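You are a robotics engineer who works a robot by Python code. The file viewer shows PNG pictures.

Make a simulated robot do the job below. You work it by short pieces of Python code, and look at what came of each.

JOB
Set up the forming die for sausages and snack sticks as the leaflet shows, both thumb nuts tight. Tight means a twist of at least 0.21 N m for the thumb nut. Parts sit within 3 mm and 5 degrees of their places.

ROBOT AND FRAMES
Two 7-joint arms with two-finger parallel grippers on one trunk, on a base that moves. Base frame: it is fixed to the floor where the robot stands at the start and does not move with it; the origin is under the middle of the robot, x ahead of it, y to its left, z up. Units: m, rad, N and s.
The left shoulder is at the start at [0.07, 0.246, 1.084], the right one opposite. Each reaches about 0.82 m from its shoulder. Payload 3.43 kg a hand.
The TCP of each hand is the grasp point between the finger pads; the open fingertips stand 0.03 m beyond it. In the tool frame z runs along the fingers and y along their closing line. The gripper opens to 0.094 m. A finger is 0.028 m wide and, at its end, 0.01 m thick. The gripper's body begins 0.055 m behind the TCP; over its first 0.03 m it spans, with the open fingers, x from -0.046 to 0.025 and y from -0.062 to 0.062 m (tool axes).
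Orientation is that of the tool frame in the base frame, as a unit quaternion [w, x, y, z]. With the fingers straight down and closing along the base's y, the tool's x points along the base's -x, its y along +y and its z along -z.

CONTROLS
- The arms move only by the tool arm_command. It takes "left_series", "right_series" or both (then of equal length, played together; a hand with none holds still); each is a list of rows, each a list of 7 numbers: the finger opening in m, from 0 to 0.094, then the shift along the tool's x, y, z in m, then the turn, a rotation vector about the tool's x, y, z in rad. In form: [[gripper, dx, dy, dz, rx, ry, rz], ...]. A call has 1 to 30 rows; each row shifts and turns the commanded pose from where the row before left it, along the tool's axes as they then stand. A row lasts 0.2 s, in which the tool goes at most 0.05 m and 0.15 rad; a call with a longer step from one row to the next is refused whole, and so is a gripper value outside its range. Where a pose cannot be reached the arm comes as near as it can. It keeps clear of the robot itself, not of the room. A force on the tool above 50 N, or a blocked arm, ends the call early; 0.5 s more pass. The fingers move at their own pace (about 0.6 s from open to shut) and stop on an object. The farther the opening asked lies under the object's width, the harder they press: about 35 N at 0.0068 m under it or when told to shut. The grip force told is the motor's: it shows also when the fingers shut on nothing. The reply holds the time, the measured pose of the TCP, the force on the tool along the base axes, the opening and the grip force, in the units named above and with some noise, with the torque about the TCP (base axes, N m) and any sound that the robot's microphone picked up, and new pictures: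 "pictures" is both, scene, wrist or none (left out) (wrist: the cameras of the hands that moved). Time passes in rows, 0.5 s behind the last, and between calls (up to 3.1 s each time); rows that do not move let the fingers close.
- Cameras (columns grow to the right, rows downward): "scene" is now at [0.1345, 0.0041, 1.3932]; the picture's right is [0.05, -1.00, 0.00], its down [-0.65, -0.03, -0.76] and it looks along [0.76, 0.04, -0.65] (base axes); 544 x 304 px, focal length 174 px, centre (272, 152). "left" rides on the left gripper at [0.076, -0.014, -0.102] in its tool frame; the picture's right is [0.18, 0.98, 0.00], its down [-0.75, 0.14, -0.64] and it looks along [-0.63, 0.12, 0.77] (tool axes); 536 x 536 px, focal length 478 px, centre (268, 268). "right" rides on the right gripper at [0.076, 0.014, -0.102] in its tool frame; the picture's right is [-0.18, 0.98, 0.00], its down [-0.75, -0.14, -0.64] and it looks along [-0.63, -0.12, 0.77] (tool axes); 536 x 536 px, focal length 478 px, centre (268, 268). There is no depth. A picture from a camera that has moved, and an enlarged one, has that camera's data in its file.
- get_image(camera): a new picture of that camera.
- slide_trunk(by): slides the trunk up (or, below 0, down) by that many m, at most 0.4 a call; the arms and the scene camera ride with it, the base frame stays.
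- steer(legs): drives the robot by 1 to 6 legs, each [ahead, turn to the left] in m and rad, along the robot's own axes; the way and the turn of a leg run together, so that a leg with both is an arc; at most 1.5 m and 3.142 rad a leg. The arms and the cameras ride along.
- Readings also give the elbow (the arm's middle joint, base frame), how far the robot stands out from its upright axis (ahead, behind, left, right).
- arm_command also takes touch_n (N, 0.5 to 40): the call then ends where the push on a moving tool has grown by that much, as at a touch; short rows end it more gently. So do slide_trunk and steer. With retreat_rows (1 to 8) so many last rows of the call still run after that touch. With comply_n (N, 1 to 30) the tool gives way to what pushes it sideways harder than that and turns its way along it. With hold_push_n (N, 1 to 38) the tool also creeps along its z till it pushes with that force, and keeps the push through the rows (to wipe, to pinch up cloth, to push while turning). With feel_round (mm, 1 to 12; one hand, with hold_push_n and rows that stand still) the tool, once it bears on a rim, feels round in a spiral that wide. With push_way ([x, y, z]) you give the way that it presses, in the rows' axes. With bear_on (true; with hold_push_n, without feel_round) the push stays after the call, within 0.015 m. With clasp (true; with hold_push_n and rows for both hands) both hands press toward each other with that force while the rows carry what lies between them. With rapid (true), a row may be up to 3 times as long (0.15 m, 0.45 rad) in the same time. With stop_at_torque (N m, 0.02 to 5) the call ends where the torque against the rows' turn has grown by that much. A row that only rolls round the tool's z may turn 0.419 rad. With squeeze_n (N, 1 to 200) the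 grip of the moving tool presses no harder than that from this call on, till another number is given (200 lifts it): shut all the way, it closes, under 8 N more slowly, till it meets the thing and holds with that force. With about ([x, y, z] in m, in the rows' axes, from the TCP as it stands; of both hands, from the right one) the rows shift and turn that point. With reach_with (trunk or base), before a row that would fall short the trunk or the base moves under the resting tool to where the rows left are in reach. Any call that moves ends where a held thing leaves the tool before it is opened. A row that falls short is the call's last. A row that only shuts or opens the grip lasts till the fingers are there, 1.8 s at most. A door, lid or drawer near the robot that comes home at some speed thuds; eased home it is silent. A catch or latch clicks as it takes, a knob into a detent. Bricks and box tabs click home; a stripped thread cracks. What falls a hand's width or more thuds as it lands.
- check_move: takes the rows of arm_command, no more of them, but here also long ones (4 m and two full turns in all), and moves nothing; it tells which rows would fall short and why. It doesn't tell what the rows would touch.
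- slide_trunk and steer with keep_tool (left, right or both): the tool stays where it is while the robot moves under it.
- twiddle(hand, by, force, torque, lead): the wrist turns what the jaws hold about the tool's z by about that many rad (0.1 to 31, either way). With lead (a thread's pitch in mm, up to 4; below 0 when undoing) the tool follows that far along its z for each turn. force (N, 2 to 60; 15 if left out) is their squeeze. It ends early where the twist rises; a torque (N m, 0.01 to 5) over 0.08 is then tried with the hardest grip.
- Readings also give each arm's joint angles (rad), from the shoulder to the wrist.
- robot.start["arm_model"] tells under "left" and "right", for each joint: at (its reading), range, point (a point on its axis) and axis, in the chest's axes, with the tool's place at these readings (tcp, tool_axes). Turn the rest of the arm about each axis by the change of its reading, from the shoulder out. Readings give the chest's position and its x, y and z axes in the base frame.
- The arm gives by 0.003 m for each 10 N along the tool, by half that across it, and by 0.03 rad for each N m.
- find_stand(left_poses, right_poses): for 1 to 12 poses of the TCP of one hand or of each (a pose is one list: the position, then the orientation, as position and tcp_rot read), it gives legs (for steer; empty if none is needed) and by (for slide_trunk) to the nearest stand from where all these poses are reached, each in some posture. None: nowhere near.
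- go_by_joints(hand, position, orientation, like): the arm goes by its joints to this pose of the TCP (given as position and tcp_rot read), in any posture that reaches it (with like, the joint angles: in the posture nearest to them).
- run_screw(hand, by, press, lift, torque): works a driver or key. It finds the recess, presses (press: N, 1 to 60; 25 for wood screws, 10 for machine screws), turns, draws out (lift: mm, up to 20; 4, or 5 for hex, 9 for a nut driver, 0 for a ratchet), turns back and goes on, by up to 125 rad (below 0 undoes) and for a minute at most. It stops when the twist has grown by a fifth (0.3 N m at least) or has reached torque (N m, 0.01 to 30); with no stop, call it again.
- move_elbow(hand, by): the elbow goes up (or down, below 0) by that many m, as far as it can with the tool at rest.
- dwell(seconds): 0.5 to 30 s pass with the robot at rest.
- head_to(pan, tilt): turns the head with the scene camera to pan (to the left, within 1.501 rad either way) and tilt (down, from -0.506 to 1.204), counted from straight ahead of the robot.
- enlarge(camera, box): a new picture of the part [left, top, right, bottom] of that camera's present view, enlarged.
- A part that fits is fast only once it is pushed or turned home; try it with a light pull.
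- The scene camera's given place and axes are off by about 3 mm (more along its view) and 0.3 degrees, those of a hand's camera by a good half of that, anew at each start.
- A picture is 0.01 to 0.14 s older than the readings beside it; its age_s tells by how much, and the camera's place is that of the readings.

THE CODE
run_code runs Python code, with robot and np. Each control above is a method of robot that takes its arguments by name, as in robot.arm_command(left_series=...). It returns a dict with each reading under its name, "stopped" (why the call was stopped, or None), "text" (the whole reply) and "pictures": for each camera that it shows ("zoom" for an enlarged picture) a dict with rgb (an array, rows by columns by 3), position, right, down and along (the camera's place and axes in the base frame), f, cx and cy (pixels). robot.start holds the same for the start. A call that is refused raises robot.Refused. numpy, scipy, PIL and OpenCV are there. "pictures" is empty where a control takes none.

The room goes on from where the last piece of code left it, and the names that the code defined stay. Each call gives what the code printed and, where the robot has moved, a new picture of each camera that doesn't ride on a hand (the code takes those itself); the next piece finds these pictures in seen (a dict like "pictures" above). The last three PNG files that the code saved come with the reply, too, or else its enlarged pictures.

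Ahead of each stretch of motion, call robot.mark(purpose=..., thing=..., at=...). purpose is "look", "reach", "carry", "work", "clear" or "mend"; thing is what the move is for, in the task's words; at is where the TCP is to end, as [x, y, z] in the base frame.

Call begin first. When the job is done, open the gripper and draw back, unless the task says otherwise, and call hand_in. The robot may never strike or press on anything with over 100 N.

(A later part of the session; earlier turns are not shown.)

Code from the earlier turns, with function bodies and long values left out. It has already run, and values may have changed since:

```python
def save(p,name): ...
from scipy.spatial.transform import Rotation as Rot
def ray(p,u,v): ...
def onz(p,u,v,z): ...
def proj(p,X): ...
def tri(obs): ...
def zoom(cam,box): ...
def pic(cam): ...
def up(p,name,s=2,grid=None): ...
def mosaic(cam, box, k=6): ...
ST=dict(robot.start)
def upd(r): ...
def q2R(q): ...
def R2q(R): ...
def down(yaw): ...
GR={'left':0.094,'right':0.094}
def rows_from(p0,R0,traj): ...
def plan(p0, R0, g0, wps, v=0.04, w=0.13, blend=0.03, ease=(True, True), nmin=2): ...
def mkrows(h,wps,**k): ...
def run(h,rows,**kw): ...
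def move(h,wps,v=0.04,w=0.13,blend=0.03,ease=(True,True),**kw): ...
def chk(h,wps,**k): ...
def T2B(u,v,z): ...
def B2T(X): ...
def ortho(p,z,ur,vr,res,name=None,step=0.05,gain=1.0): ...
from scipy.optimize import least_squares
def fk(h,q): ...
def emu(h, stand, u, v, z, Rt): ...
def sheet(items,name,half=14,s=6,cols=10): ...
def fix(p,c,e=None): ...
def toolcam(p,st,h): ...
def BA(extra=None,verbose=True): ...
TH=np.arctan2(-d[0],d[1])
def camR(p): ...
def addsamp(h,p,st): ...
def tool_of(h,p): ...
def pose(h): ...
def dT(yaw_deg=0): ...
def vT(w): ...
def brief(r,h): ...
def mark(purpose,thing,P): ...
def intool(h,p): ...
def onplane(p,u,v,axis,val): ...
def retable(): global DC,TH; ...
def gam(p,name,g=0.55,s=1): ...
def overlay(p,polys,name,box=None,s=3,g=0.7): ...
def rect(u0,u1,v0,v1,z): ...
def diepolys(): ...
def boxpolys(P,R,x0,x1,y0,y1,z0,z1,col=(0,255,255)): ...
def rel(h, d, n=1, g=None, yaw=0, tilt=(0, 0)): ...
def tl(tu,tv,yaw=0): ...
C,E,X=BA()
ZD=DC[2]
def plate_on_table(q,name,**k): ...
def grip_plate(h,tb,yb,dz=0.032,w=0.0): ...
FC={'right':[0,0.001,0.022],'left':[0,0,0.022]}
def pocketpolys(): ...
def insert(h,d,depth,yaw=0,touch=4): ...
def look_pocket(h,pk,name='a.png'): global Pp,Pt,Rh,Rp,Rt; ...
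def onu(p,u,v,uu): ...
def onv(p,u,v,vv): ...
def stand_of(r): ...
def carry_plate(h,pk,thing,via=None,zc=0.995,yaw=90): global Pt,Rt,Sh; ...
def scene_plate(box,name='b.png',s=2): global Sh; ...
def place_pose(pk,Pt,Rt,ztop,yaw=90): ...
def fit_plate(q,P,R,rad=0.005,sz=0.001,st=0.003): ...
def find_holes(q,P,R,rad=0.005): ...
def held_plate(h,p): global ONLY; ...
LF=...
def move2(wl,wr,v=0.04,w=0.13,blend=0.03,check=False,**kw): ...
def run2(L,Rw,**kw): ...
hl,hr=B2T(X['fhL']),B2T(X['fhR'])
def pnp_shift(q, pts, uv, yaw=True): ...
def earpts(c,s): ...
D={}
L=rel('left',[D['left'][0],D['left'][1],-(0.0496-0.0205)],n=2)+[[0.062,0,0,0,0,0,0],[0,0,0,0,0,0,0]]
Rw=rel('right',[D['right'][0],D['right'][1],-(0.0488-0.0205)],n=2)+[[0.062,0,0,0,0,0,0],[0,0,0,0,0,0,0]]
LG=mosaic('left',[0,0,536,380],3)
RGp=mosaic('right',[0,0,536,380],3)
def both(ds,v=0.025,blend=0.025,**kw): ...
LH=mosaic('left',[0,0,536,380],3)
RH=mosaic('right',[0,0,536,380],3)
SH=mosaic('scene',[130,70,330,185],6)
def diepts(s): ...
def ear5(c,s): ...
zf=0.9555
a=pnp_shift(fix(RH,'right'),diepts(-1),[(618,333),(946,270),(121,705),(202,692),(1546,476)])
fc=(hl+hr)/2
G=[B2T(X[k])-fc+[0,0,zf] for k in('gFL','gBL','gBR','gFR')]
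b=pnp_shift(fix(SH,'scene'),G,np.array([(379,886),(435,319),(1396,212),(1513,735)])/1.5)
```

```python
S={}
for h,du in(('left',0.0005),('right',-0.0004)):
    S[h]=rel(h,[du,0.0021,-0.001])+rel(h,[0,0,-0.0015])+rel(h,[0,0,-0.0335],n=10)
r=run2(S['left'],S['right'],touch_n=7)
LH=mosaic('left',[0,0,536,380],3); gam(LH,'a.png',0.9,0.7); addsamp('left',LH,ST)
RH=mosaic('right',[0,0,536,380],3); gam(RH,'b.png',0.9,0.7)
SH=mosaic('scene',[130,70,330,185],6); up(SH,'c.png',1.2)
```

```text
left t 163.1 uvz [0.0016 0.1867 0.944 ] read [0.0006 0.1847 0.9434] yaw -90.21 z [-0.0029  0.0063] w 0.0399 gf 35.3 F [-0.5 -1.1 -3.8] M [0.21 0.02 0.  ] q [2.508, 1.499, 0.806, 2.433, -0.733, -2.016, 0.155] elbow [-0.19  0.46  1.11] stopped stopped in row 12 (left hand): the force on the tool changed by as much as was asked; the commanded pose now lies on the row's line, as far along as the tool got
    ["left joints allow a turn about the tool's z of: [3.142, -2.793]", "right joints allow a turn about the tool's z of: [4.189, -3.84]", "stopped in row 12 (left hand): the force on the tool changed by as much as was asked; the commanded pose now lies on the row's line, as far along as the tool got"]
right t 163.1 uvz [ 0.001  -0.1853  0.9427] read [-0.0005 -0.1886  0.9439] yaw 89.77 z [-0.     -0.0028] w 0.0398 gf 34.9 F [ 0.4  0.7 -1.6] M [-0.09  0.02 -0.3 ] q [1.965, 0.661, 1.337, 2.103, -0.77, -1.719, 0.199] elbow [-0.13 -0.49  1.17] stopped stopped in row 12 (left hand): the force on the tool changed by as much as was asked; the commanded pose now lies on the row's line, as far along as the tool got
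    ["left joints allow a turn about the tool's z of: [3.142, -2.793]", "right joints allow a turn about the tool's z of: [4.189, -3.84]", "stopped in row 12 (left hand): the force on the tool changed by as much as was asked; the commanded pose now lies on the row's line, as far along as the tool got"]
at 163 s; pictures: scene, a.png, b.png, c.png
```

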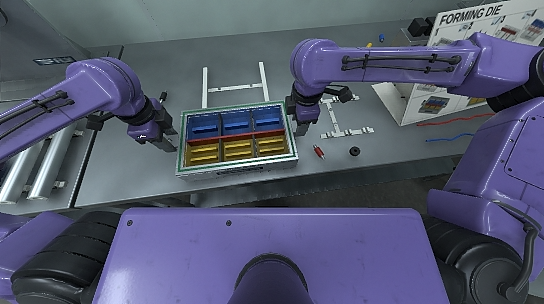

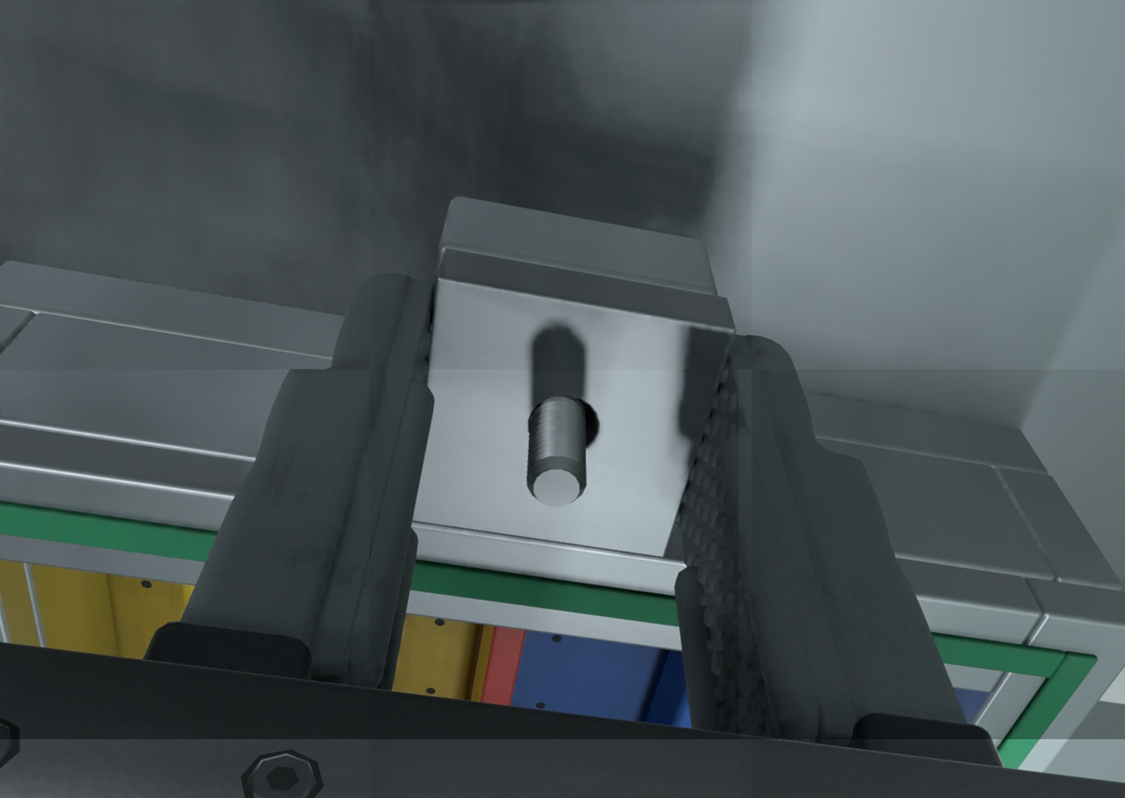

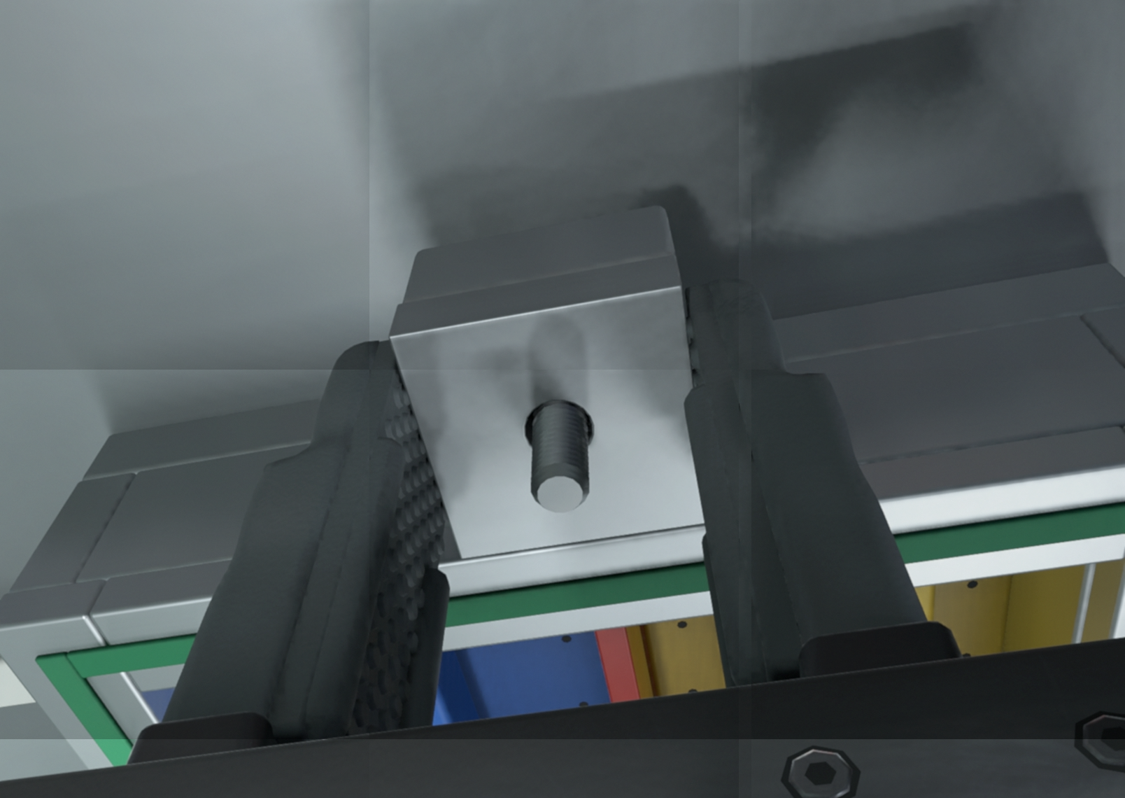

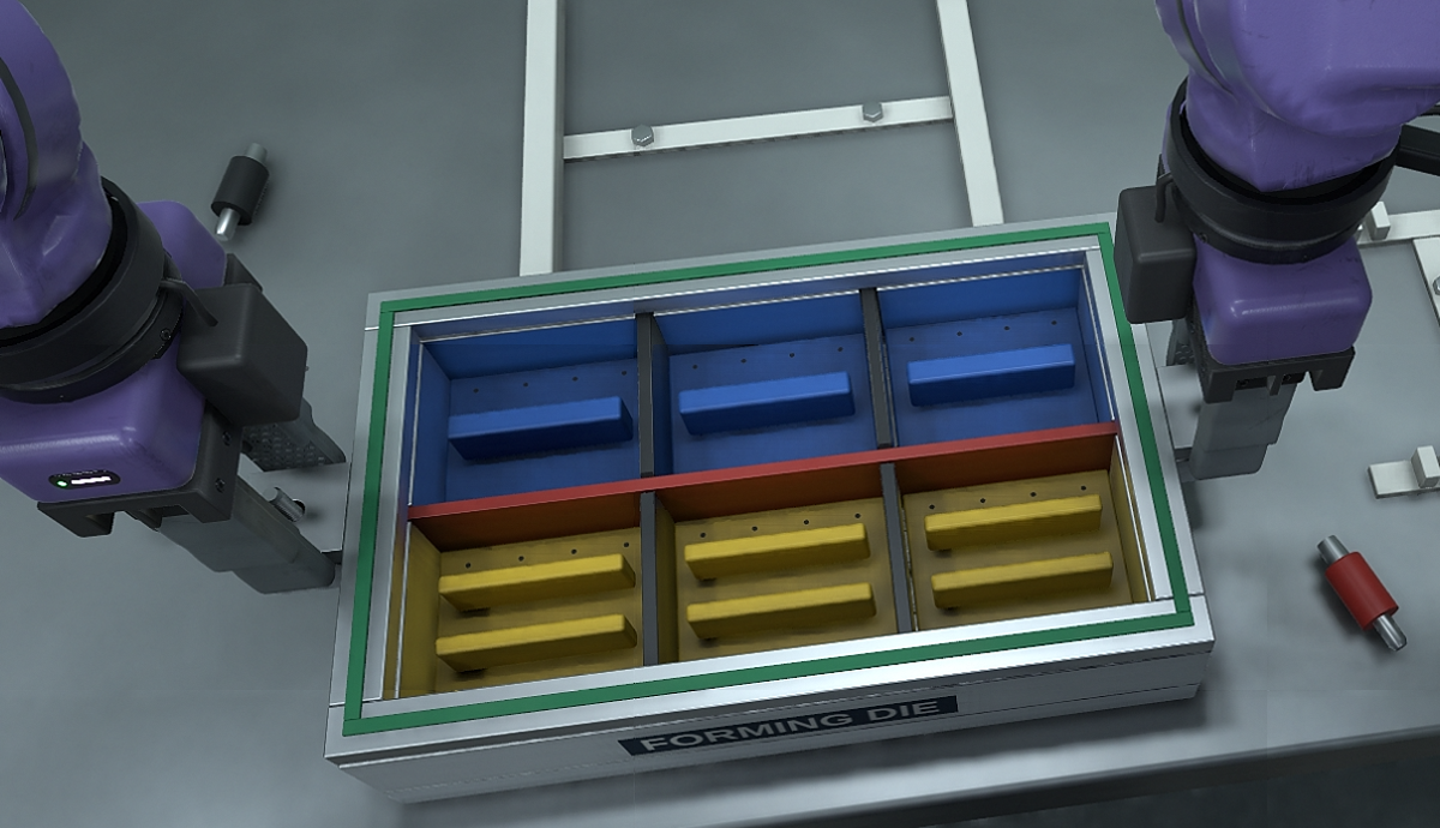

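```python
zl=zoom('left',[235,175,305,245]); gam(zl,'c.png',0.8,1.5)
tlf=B2T(pose('left')[0]); trt=B2T(pose('right')[0])
mark('clear','frame',T2B(trt[0],trt[1]-0.04,0.965))
r=run2([[0.052,0,0,0,0,0,0]],[[0.052,0,0,0,0,0,0]])
nl,nr=B2T(X['nutL']),B2T(X['nutR'])
wl=[(T2B(tlf[0],tlf[1]+0.002,0.965),),(T2B(tlf[0]+0.003,tlf[1]+0.035,0.968),),(T2B(nl[0],nl[1]-0.002,0.955),tl(0,0,-90),0.048),(T2B(nl[0],nl[1]-0.002,0.92),)]
wr=[(T2B(trt[0],trt[1]-0.002,0.965),),(T2B(trt[0]-0.003,trt[1]-0.04,0.968),),(T2B(nr[0],nr[1],0.955),tl(0,0,90),0.048),(T2B(nr[0],nr[1],0.92),)]
c=move2(wl+[(T2B(nl[0],nl[1],0.893),)],wr+[(T2B(nr[0],nr[1],0.893),)],check=True)
if 'every row is in reach' in c['text']:
    mark('reach','thumb nuts',T2B(nr[0],nr[1],0.896))
    r=move2(wl,wr,v=0.025,blend=0.02)
    LN=mosaic('left',[0,0,536,380],3); gam(LN,'a.png',0.7,1); addsamp('left',LN,ST)
    RN=mosaic('right',[0,0,536,380],3); gam(RN,'b.png',0.7,1)
```

```text
left t 163.9 uvz [0.0014 0.1852 0.9429] read [0.002  0.1853 0.9433] yaw -90.22 z [-0.0028  0.0061] w 0.052 gf 0.0 F [ 0.3 -0.6  0.4] M [0.   0.   0.01] q [2.508, 1.497, 0.806, 2.435, -0.733, -2.014, 0.157] elbow [-0.19  0.46  1.11] stopped None
    ['left_mean force: [-0.46, -0.38, -0.88]', 'right_mean force: [0.31, 0.19, -0.98]', "left joints allow a turn about the tool's z of: [3.142, -2.793]", "right joints allow a turn about the tool's z of: [4.189, -3.84]"]
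right t 163.9 uvz [-0.0009 -0.1869  0.9428] read [-0.0006 -0.1869  0.9444] yaw 90.35 z [-0.0009 -0.0041] w 0.052 gf 0.1 F [-0.1  0.4 -0.2] M [-0.01 -0.01 -0.04] q [1.963, 0.661, 1.337, 2.105, -0.77, -1.719, 0.194] elbow [-0.13 -0.49  1.17] stopped None
    ['left_mean force: [-0.46, -0.38, -0.88]', 'right_mean force: [0.31, 0.19, -0.98]', "left joints allow a turn about the tool's z of: [3.142, -2.793]", "right joints allow a turn about the tool's z of: [4.189, -3.84]"]
9 every row is in reach
left t 166.7 uvz [0.0468 0.2685 0.9191] read [0.0462 0.2663 0.9204] yaw -89.76 z [ 0.0041 -0.0044] w 0.048 gf 0.0 F [0.5 0.5 0.1] M [0.   0.04 0.01] q [2.529, 1.7, 0.738, 2.244, -0.838, -2.138, -0.093] elbow [-0.22  0.47  1.05] stopped None
    ["left joints allow a turn about the tool's z of: [2.967, -3.142]", "right joints allow a turn about the tool's z of: [2.967, -2.967]"]
right t 166.7 uvz [-0.0838 -0.3532  0.9194] read [-0.085  -0.3518  0.9192] yaw 89.84 z [0.0028 0.0017] w 0.0479 gf 0.1 F [ 0.  -0.2  0. ] M [-0.03 -0.02  0.  ] q [2.065, 1.436, 1.171, 2.487, -0.841, -1.913, -0.058] elbow [-0.32 -0.6   1.11] stopped None
    ["left joints allow a turn about the tool's z of: [2.967, -3.142]", "right joints allow a turn about the tool's z of: [2.967, -2.967]"]
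at 167 s; pictures: scene, c.png, a.png, b.png
```

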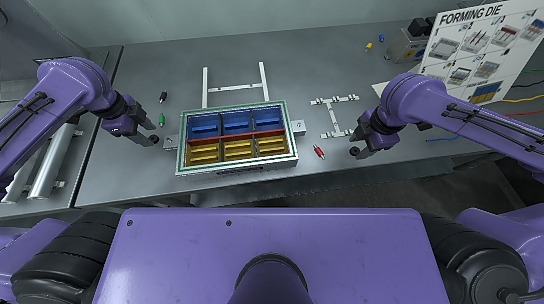

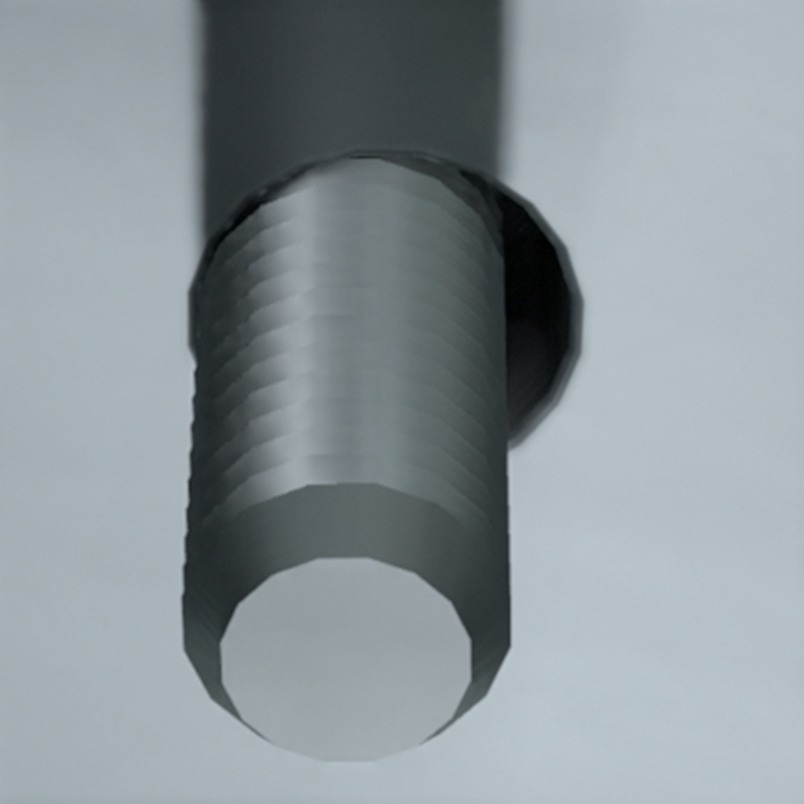

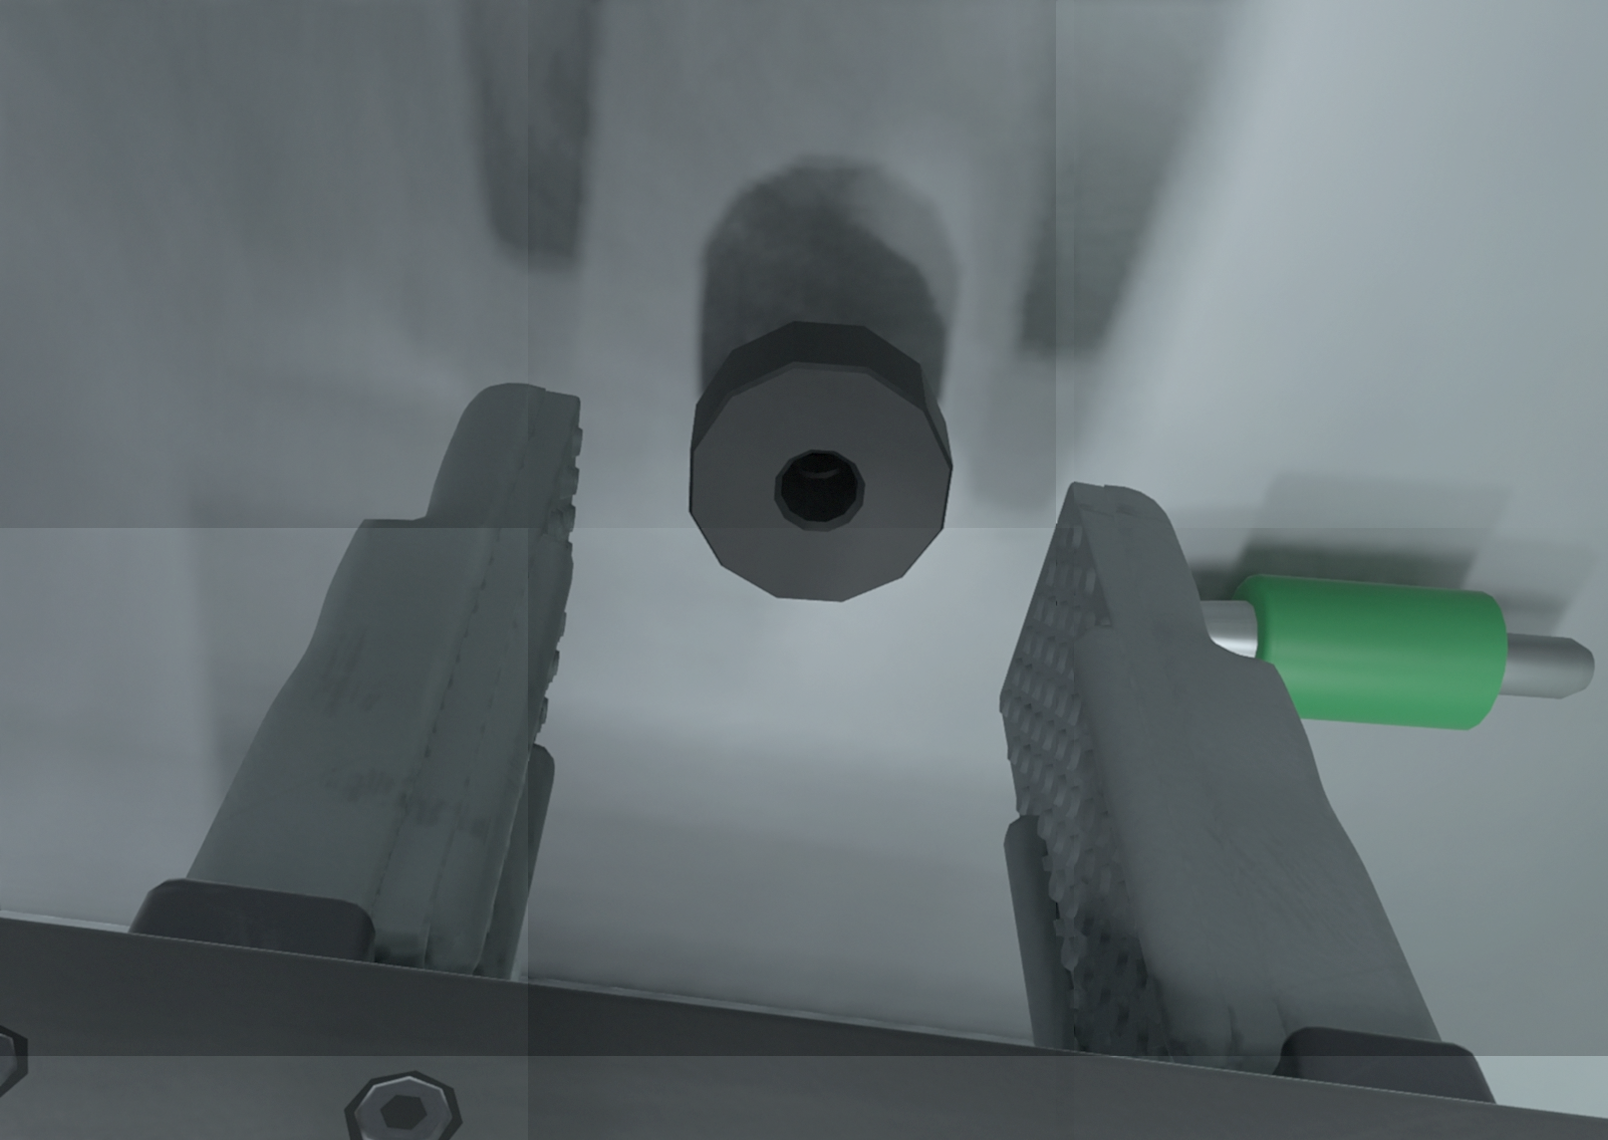

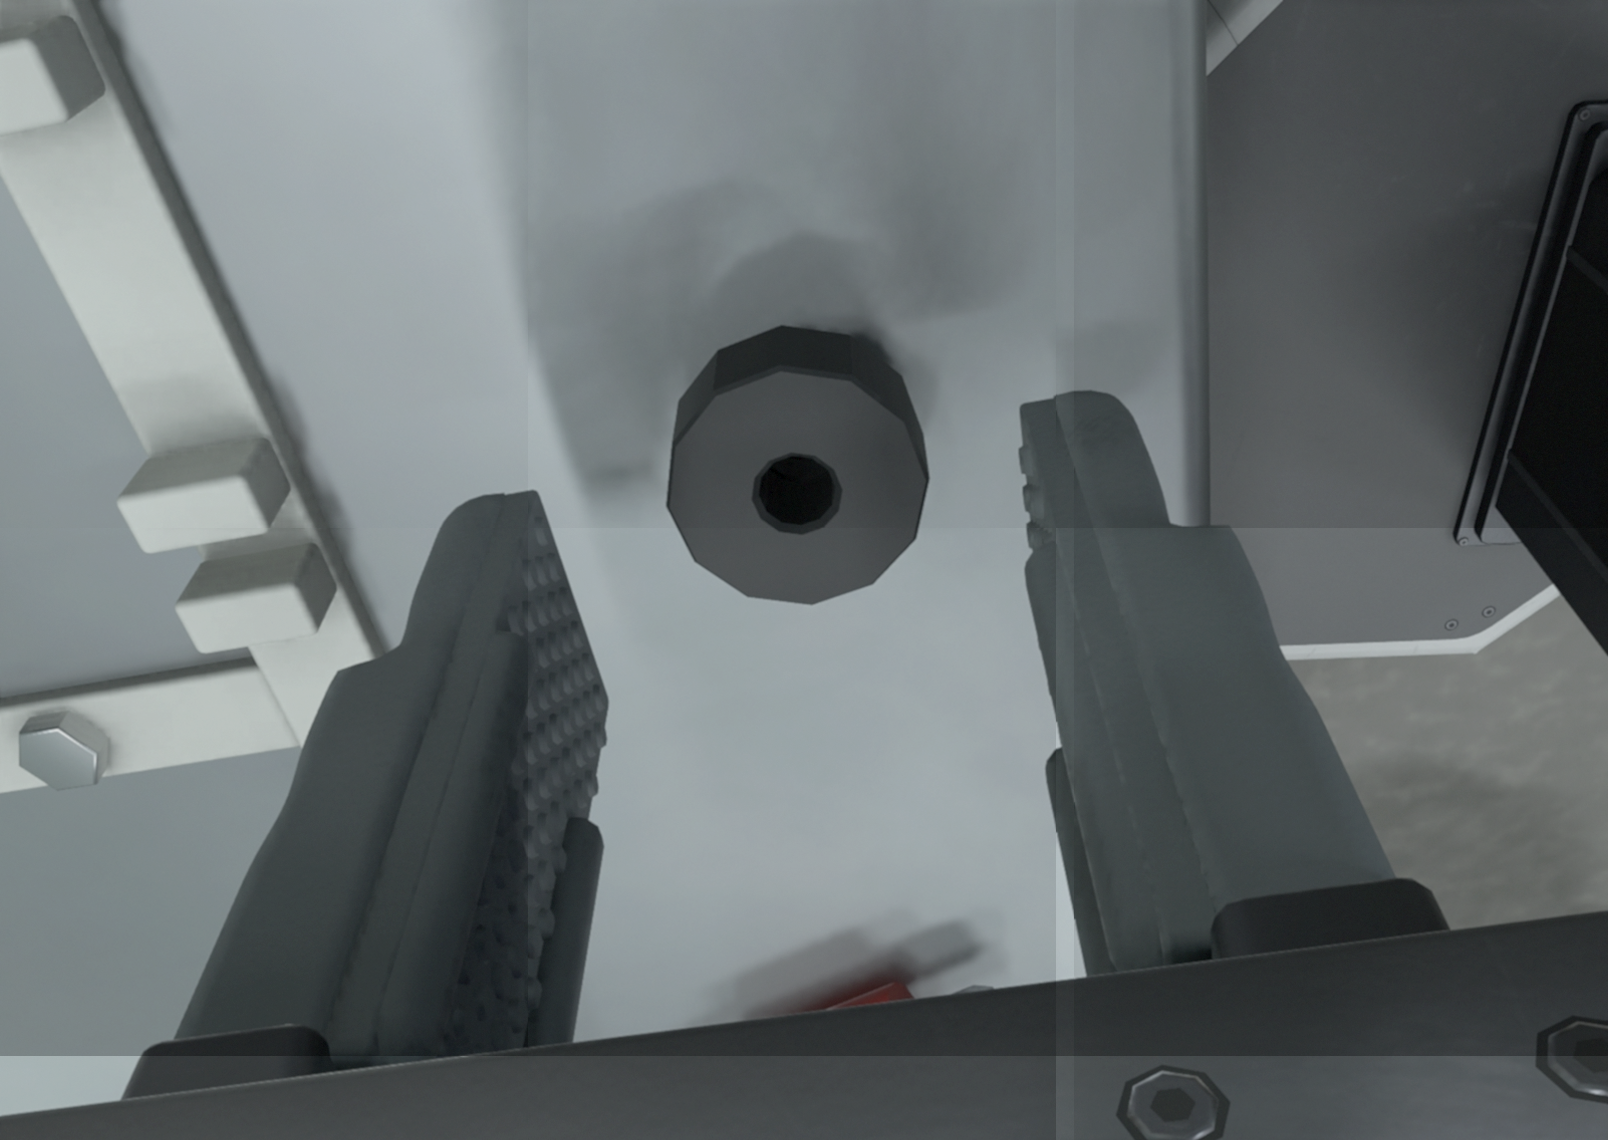

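```python
VL=[(795,362),(866,366),(924,407),(952,466),(943,529),(902,577),(842,601),(777,597),(720,565),(689,511),(692,450),(730,394)]
VR=[(780,366),(852,376),(907,418),(929,478),(916,540),(873,584),(811,604),(747,596),(694,561),(667,506),(674,443),(714,390)]
NUT={}
for h,p,V,bot in(('left',LN,VL,[(795,321),(864,326)]),('right',RN,VR,[(782,325),(851,334)])):
    q=fix(p,h); P,R=tool_of(h,p)
    Q=np.array([B2T(onz(q,*x,0.8766)) for x in V]); c=Q.mean(0); rad=np.linalg.norm((Q-c)[:,:2],axis=1).mean()
    cam=B2T(q['position']); 
    ang=np.arctan2(*(Q-c)[:,[1,0]].T); a=np.degrees(np.angle(np.exp(12j*(ang-np.pi/12)).mean())/12)
    qb=B2T(onz(q,*bot[0],0.8766)); hgt=(np.linalg.norm((Q[0]-cam)[:2])/np.linalg.norm((qb-cam)[:2])-1)*(cam[2]-0.8766)
    fc=B2T(P+R.apply(FC[h]))
    print(h,c,'R %.5f flats %.5f'%(rad,2*rad*np.cos(np.pi/12)),'flat normal at',a,'height',hgt,'fingers',fc,'tcp',B2T(P)); NUT[h]=(c,a,fc,B2T(P))
t=intool('left',LF); c=np.array([onz(t,*x,0.03) for x in [(338,357),(344,600),(1287,520),(1196,728)]]); print(c.mean(0),FC)
SH=mosaic('scene',[130,70,330,185],6); up(SH,'c.png',1.4)
```

```text
left [0.0481 0.2728 0.8766] R 0.01484 flats 0.02867 flat normal at 6.36296570876655 height 0.011027826765149759 fingers [0.0465 0.2701 0.8943] tcp [0.0467 0.2682 0.9193]
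right [-0.0849 -0.355   0.8766] R 0.01491 flats 0.02880 flat normal at 10.557659591126306 height 0.011261973266551702 fingers [-0.0849 -0.3531  0.8944] tcp [-0.0838 -0.3532  0.9194]
[0.0028 0.0002 0.03  ] {'right': [0, 0.0012, 0.025], 'left': [np.float64(0.001991243751421663), np.float64(-0.0003296228786645143), 0.025]}
at 167 s; pictures: c.png
```

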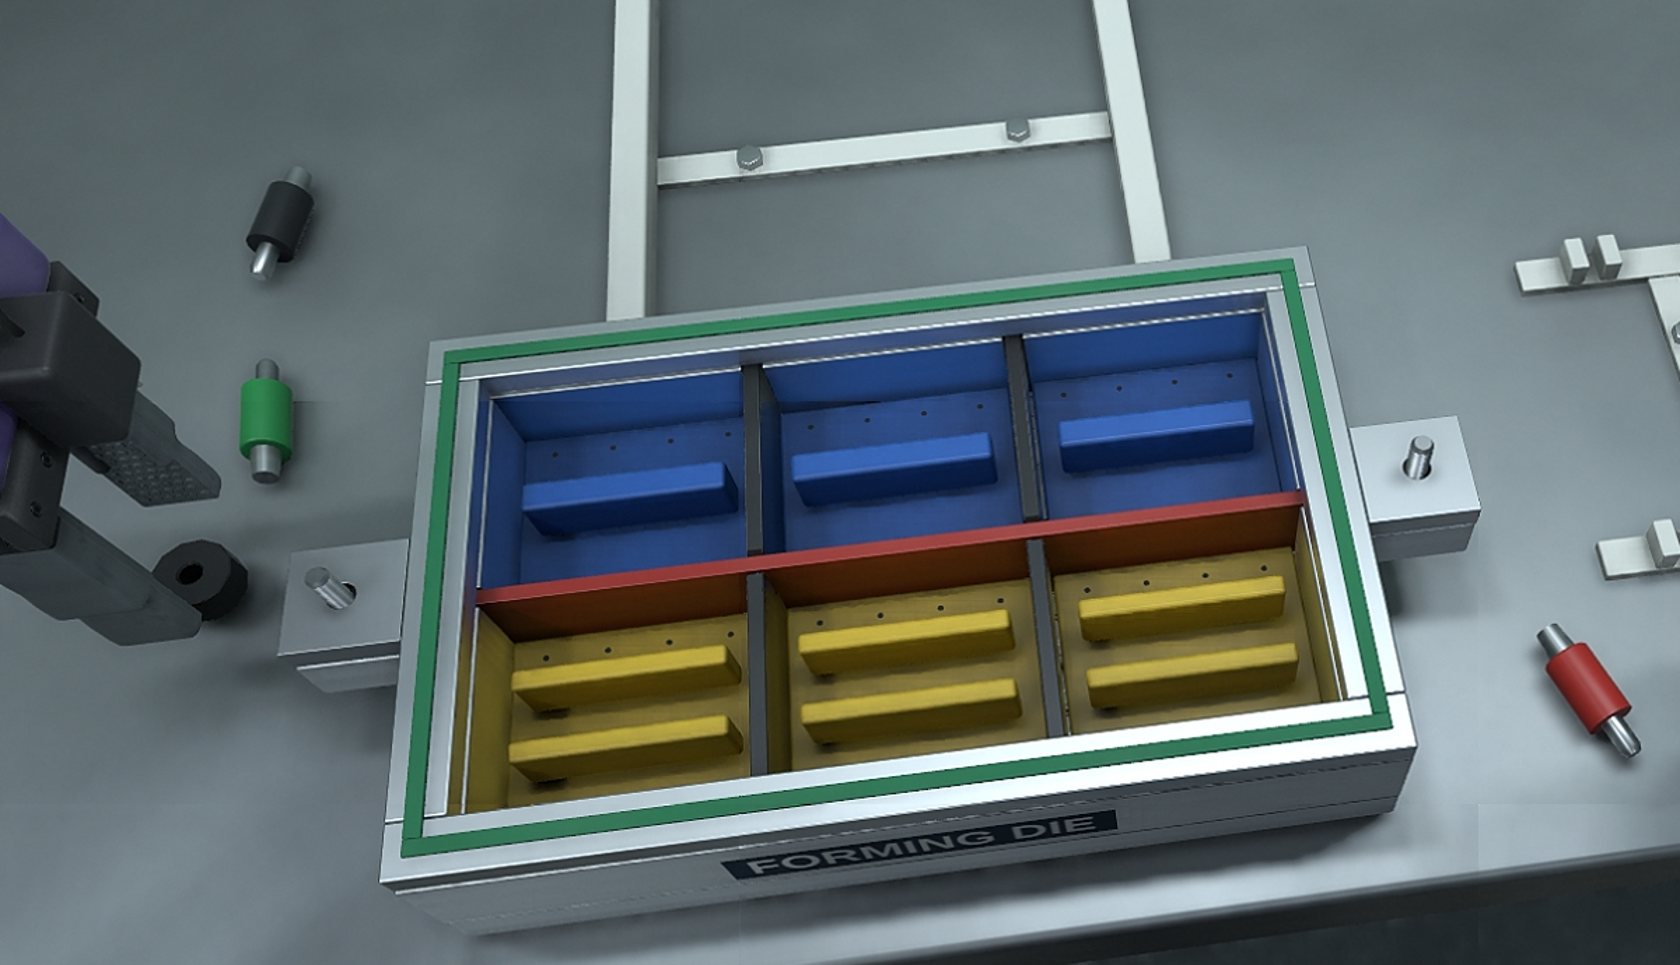

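```python
FC['left']=[0.003,0.0002,0.025]
S={}
for h,c,dy in(('left',np.array([0.0481,0.2722,0.8757]),6.1),('right',np.array([-0.0849,-0.3546,0.876]),10.7)):
    P,R=pose(h); fc=B2T(P+R.apply(FC[h])); d=[c[0]-fc[0],c[1]-fc[1],c[2]+0.0195-P[2]]; print(h,np.round(d,4))
    S[h]=rel(h,d,n=2,yaw=dy)+[[GR[h],0,0,0,0,0,0],[0,0,0,0,0,0,0]]
r=run2(S['left'],S['right'])
LN=mosaic('left',[130,60,400,330],4); gam(LN,'a.png',0.7,1)
RN=mosaic('right',[130,60,400,330],4); gam(RN,'b.png',0.7,1)
```

```text
left [ 0.0011  0.0011 -0.0241]
right [-0.     -0.0015 -0.0239]
left t 168.8 uvz [0.0465 0.2682 0.8957] read [0.0471 0.2679 0.8961] yaw -83.44 z [ 0.0028 -0.0058] w 0.0282 gf 34.9 F [-0.8  0.9  0.7] M [ 0.01 -0.    0.01] q [2.496, 1.71, 0.693, 2.244, -0.939, -2.054, -0.04] elbow [-0.22  0.47  1.05] stopped None
    ['left_mean force: [0.21, 0.02, -0.08]', 'right_mean force: [0.06, -0.11, -0.22]', "left joints allow a turn about the tool's z of: [3.142, -2.967]", "right joints allow a turn about the tool's z of: [3.316, -2.618]"]
right t 168.8 uvz [-0.0847 -0.3537  0.8964] read [-0.0845 -0.3525  0.8959] yaw 100.50 z [0.0005 0.0037] w 0.028 gf 35.5 F [0.6 0.4 0.2] M [-0.   -0.01 -0.01] q [2.007, 1.442, 1.136, 2.489, -0.951, -1.847, -0.281] elbow [-0.32 -0.59  1.1 ] stopped None
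    ['left_mean force: [0.21, 0.02, -0.08]', 'right_mean force: [0.06, -0.11, -0.22]', "left joints allow a turn about the tool's z of: [3.142, -2.967]", "right joints allow a turn about the tool's z of: [3.316, -2.618]"]
at 169 s; pictures: scene, a.png, b.png
```

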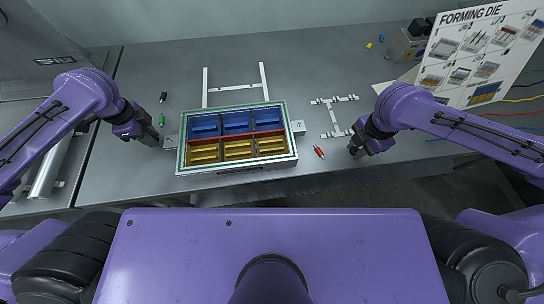

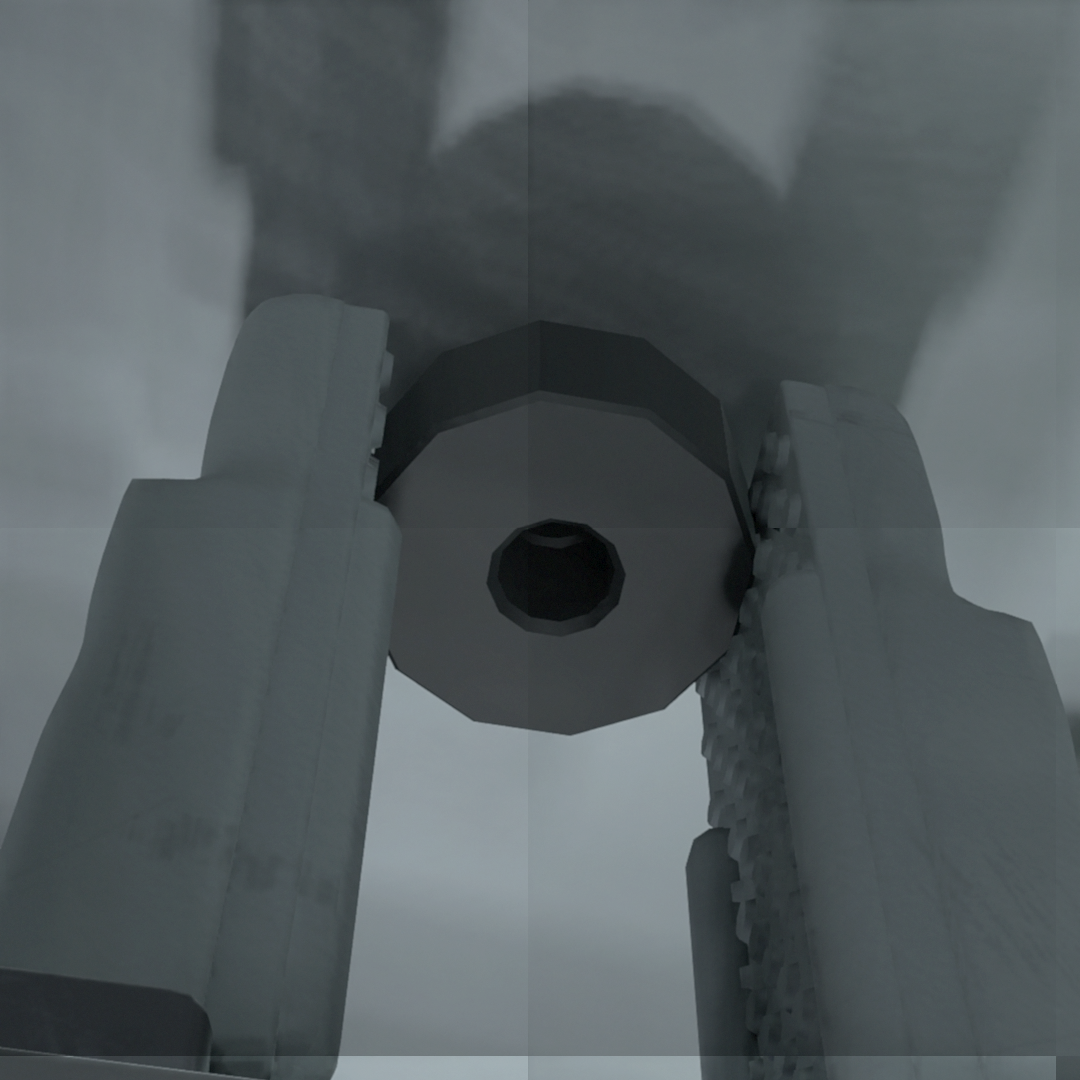

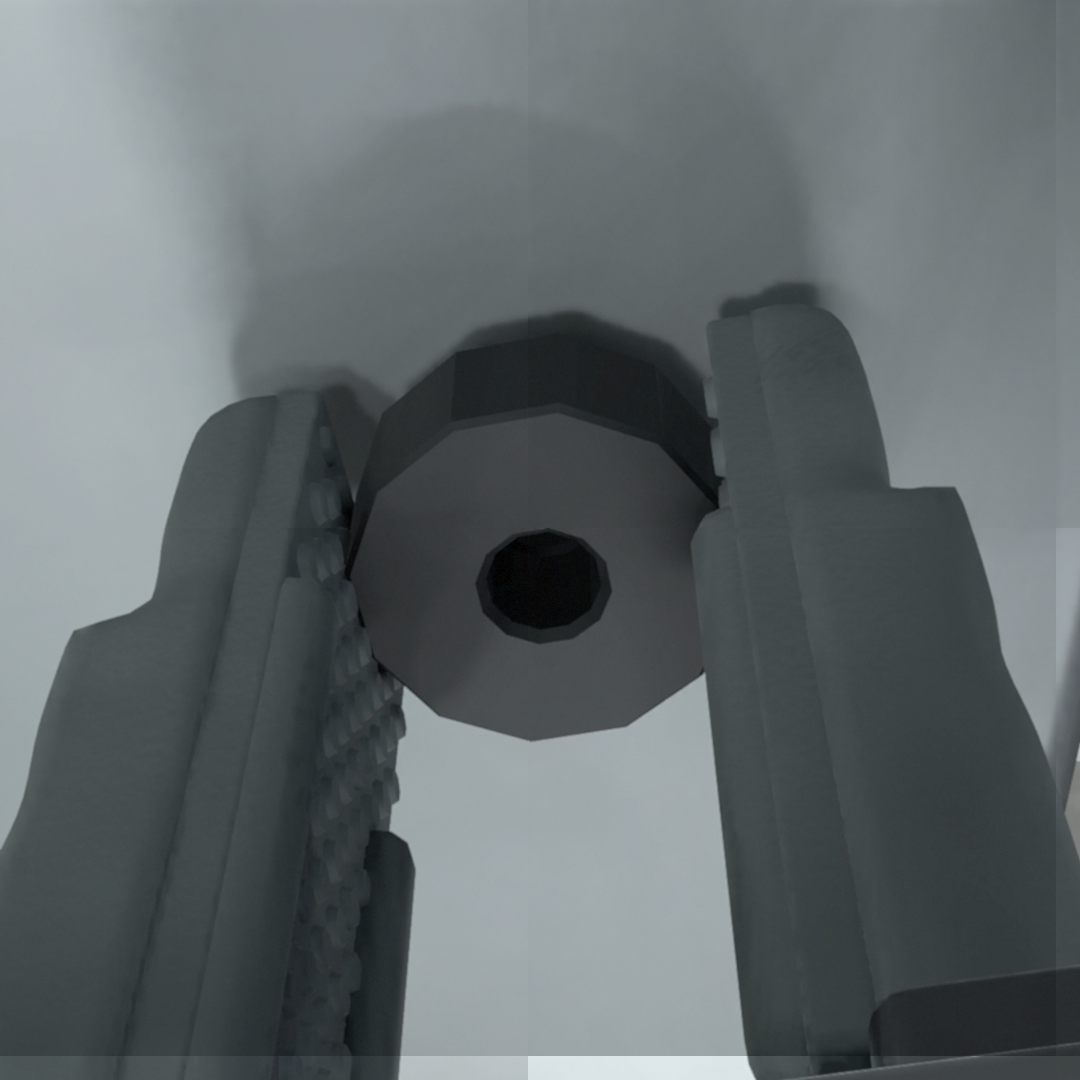

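```python
def nut_in_tool(h,p,V,hole):
    q=intool(h,p); Q=np.array([onz(q,*x,0.02) for x in V]); c0=onz(q,*hole,0.02)
    ang=np.arctan2(*(Q-c0)[:,[1,0]].T); a0=np.angle(np.exp(12j*ang).mean())/12; k=np.round((ang-a0)/(np.pi/6))
    def f(x):
        a=x[3]+k*np.pi/6; P=x[:3]+0.015*np.c_[np.cos(a),np.sin(a),0*a]
        return (proj(q,P)-np.array(V)).ravel()
    s=least_squares(f,np.r_[c0,a0],x_scale=0.001); print(h,'nut in tool',s.x[:3],'rms %.1f'%np.sqrt((s.fun**2).mean()),'at z=0.02',c0); return s.x[:3]
NT={}
NT['left']=nut_in_tool('left',LN,[(541,390),(649,409),(726,475),(665,710),(569,735),(472,721),(396,670),(438,432)],(556,577))
NT['right']=nut_in_tool('right',RN,[(452,419),(558,403),(660,441),(626,727),(532,741),(438,716),(377,491)],(543,586))
STUD={'left':B2T(X['studL']),'right':B2T(X['studR'])}
W={}
for h,y in(('left',40),('right',165)):
    R=tl(0,0,y); s=STUD[h]; P=T2B(s[0],s[1],s[2]+0.016+0.005)-R.apply(NT[h]); t=B2T(pose(h)[0])
    W[h]=[(T2B(t[0],t[1],0.93),),(T2B(t[0],t[1],0.995),tl(0,0,{'left':-45,'right':115}[h])),([P[0],P[1],0.995],R),(P,)]
c=move2(W['left'],W['right'],v=0.03,blend=0.02,check=True)
if 'every row is in reach' in c['text']:
    mark('carry','thumb nuts',W['right'][-1][0]-[0,0,0.006])
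    r=move2(W['left'],W['right'],v=0.03,blend=0.02)
    LN2=mosaic('left',[0,0,536,380],3); gam(LN2,'a.png',0.8,1)
    RN2=mosaic('right',[0,0,536,380],3); gam(RN2,'b.png',0.8,1)
    SH=mosaic('scene',[130,70,330,185],6); gam(SH,'c.png',0.8,1.5)
```

```text
left nut in tool [0.0028 0.0002 0.0199] rms 2.1 at z=0.02 [0.0027 0.0002 0.02  ]
right nut in tool [-0.0003  0.0011  0.0198] rms 2.3 at z=0.02 [-0.0005  0.001   0.02  ]
21 every row is in reach
left t 173.6 uvz [0.005  0.1875 0.9797] read [0.0022 0.1877 0.9786] yaw 39.71 z [-0.0004  0.0022] w 0.0282 gf 35.3 F [-0.5 -0.3  0. ] M [-0.02  0.01  0.02] q [2.541, 1.482, 0.897, 2.403, -0.572, -2.122, 2.48] elbow [-0.18  0.46  1.11] stopped None
    ["left joints allow a turn about the tool's z of: [5.411, -0.524]", "right joints allow a turn about the tool's z of: [5.236, -2.618]"]
right t 173.6 uvz [ 0.001  -0.1835  0.9785] read [ 0.     -0.1843  0.9778] yaw 164.86 z [-0.004   0.0016] w 0.028 gf 34.8 F [ 0.7 -0.6  0.3] M [0.02 0.   0.01] q [1.88, 0.668, 1.518, 2.07, -0.667, -1.922, -1.005] elbow [-0.13 -0.49  1.15] stopped None
    ["left joints allow a turn about the tool's z of: [5.411, -0.524]", "right joints allow a turn about the tool's z of: [5.236, -2.618]"]
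at 174 s; pictures: scene, a.png, b.png, c.png
```

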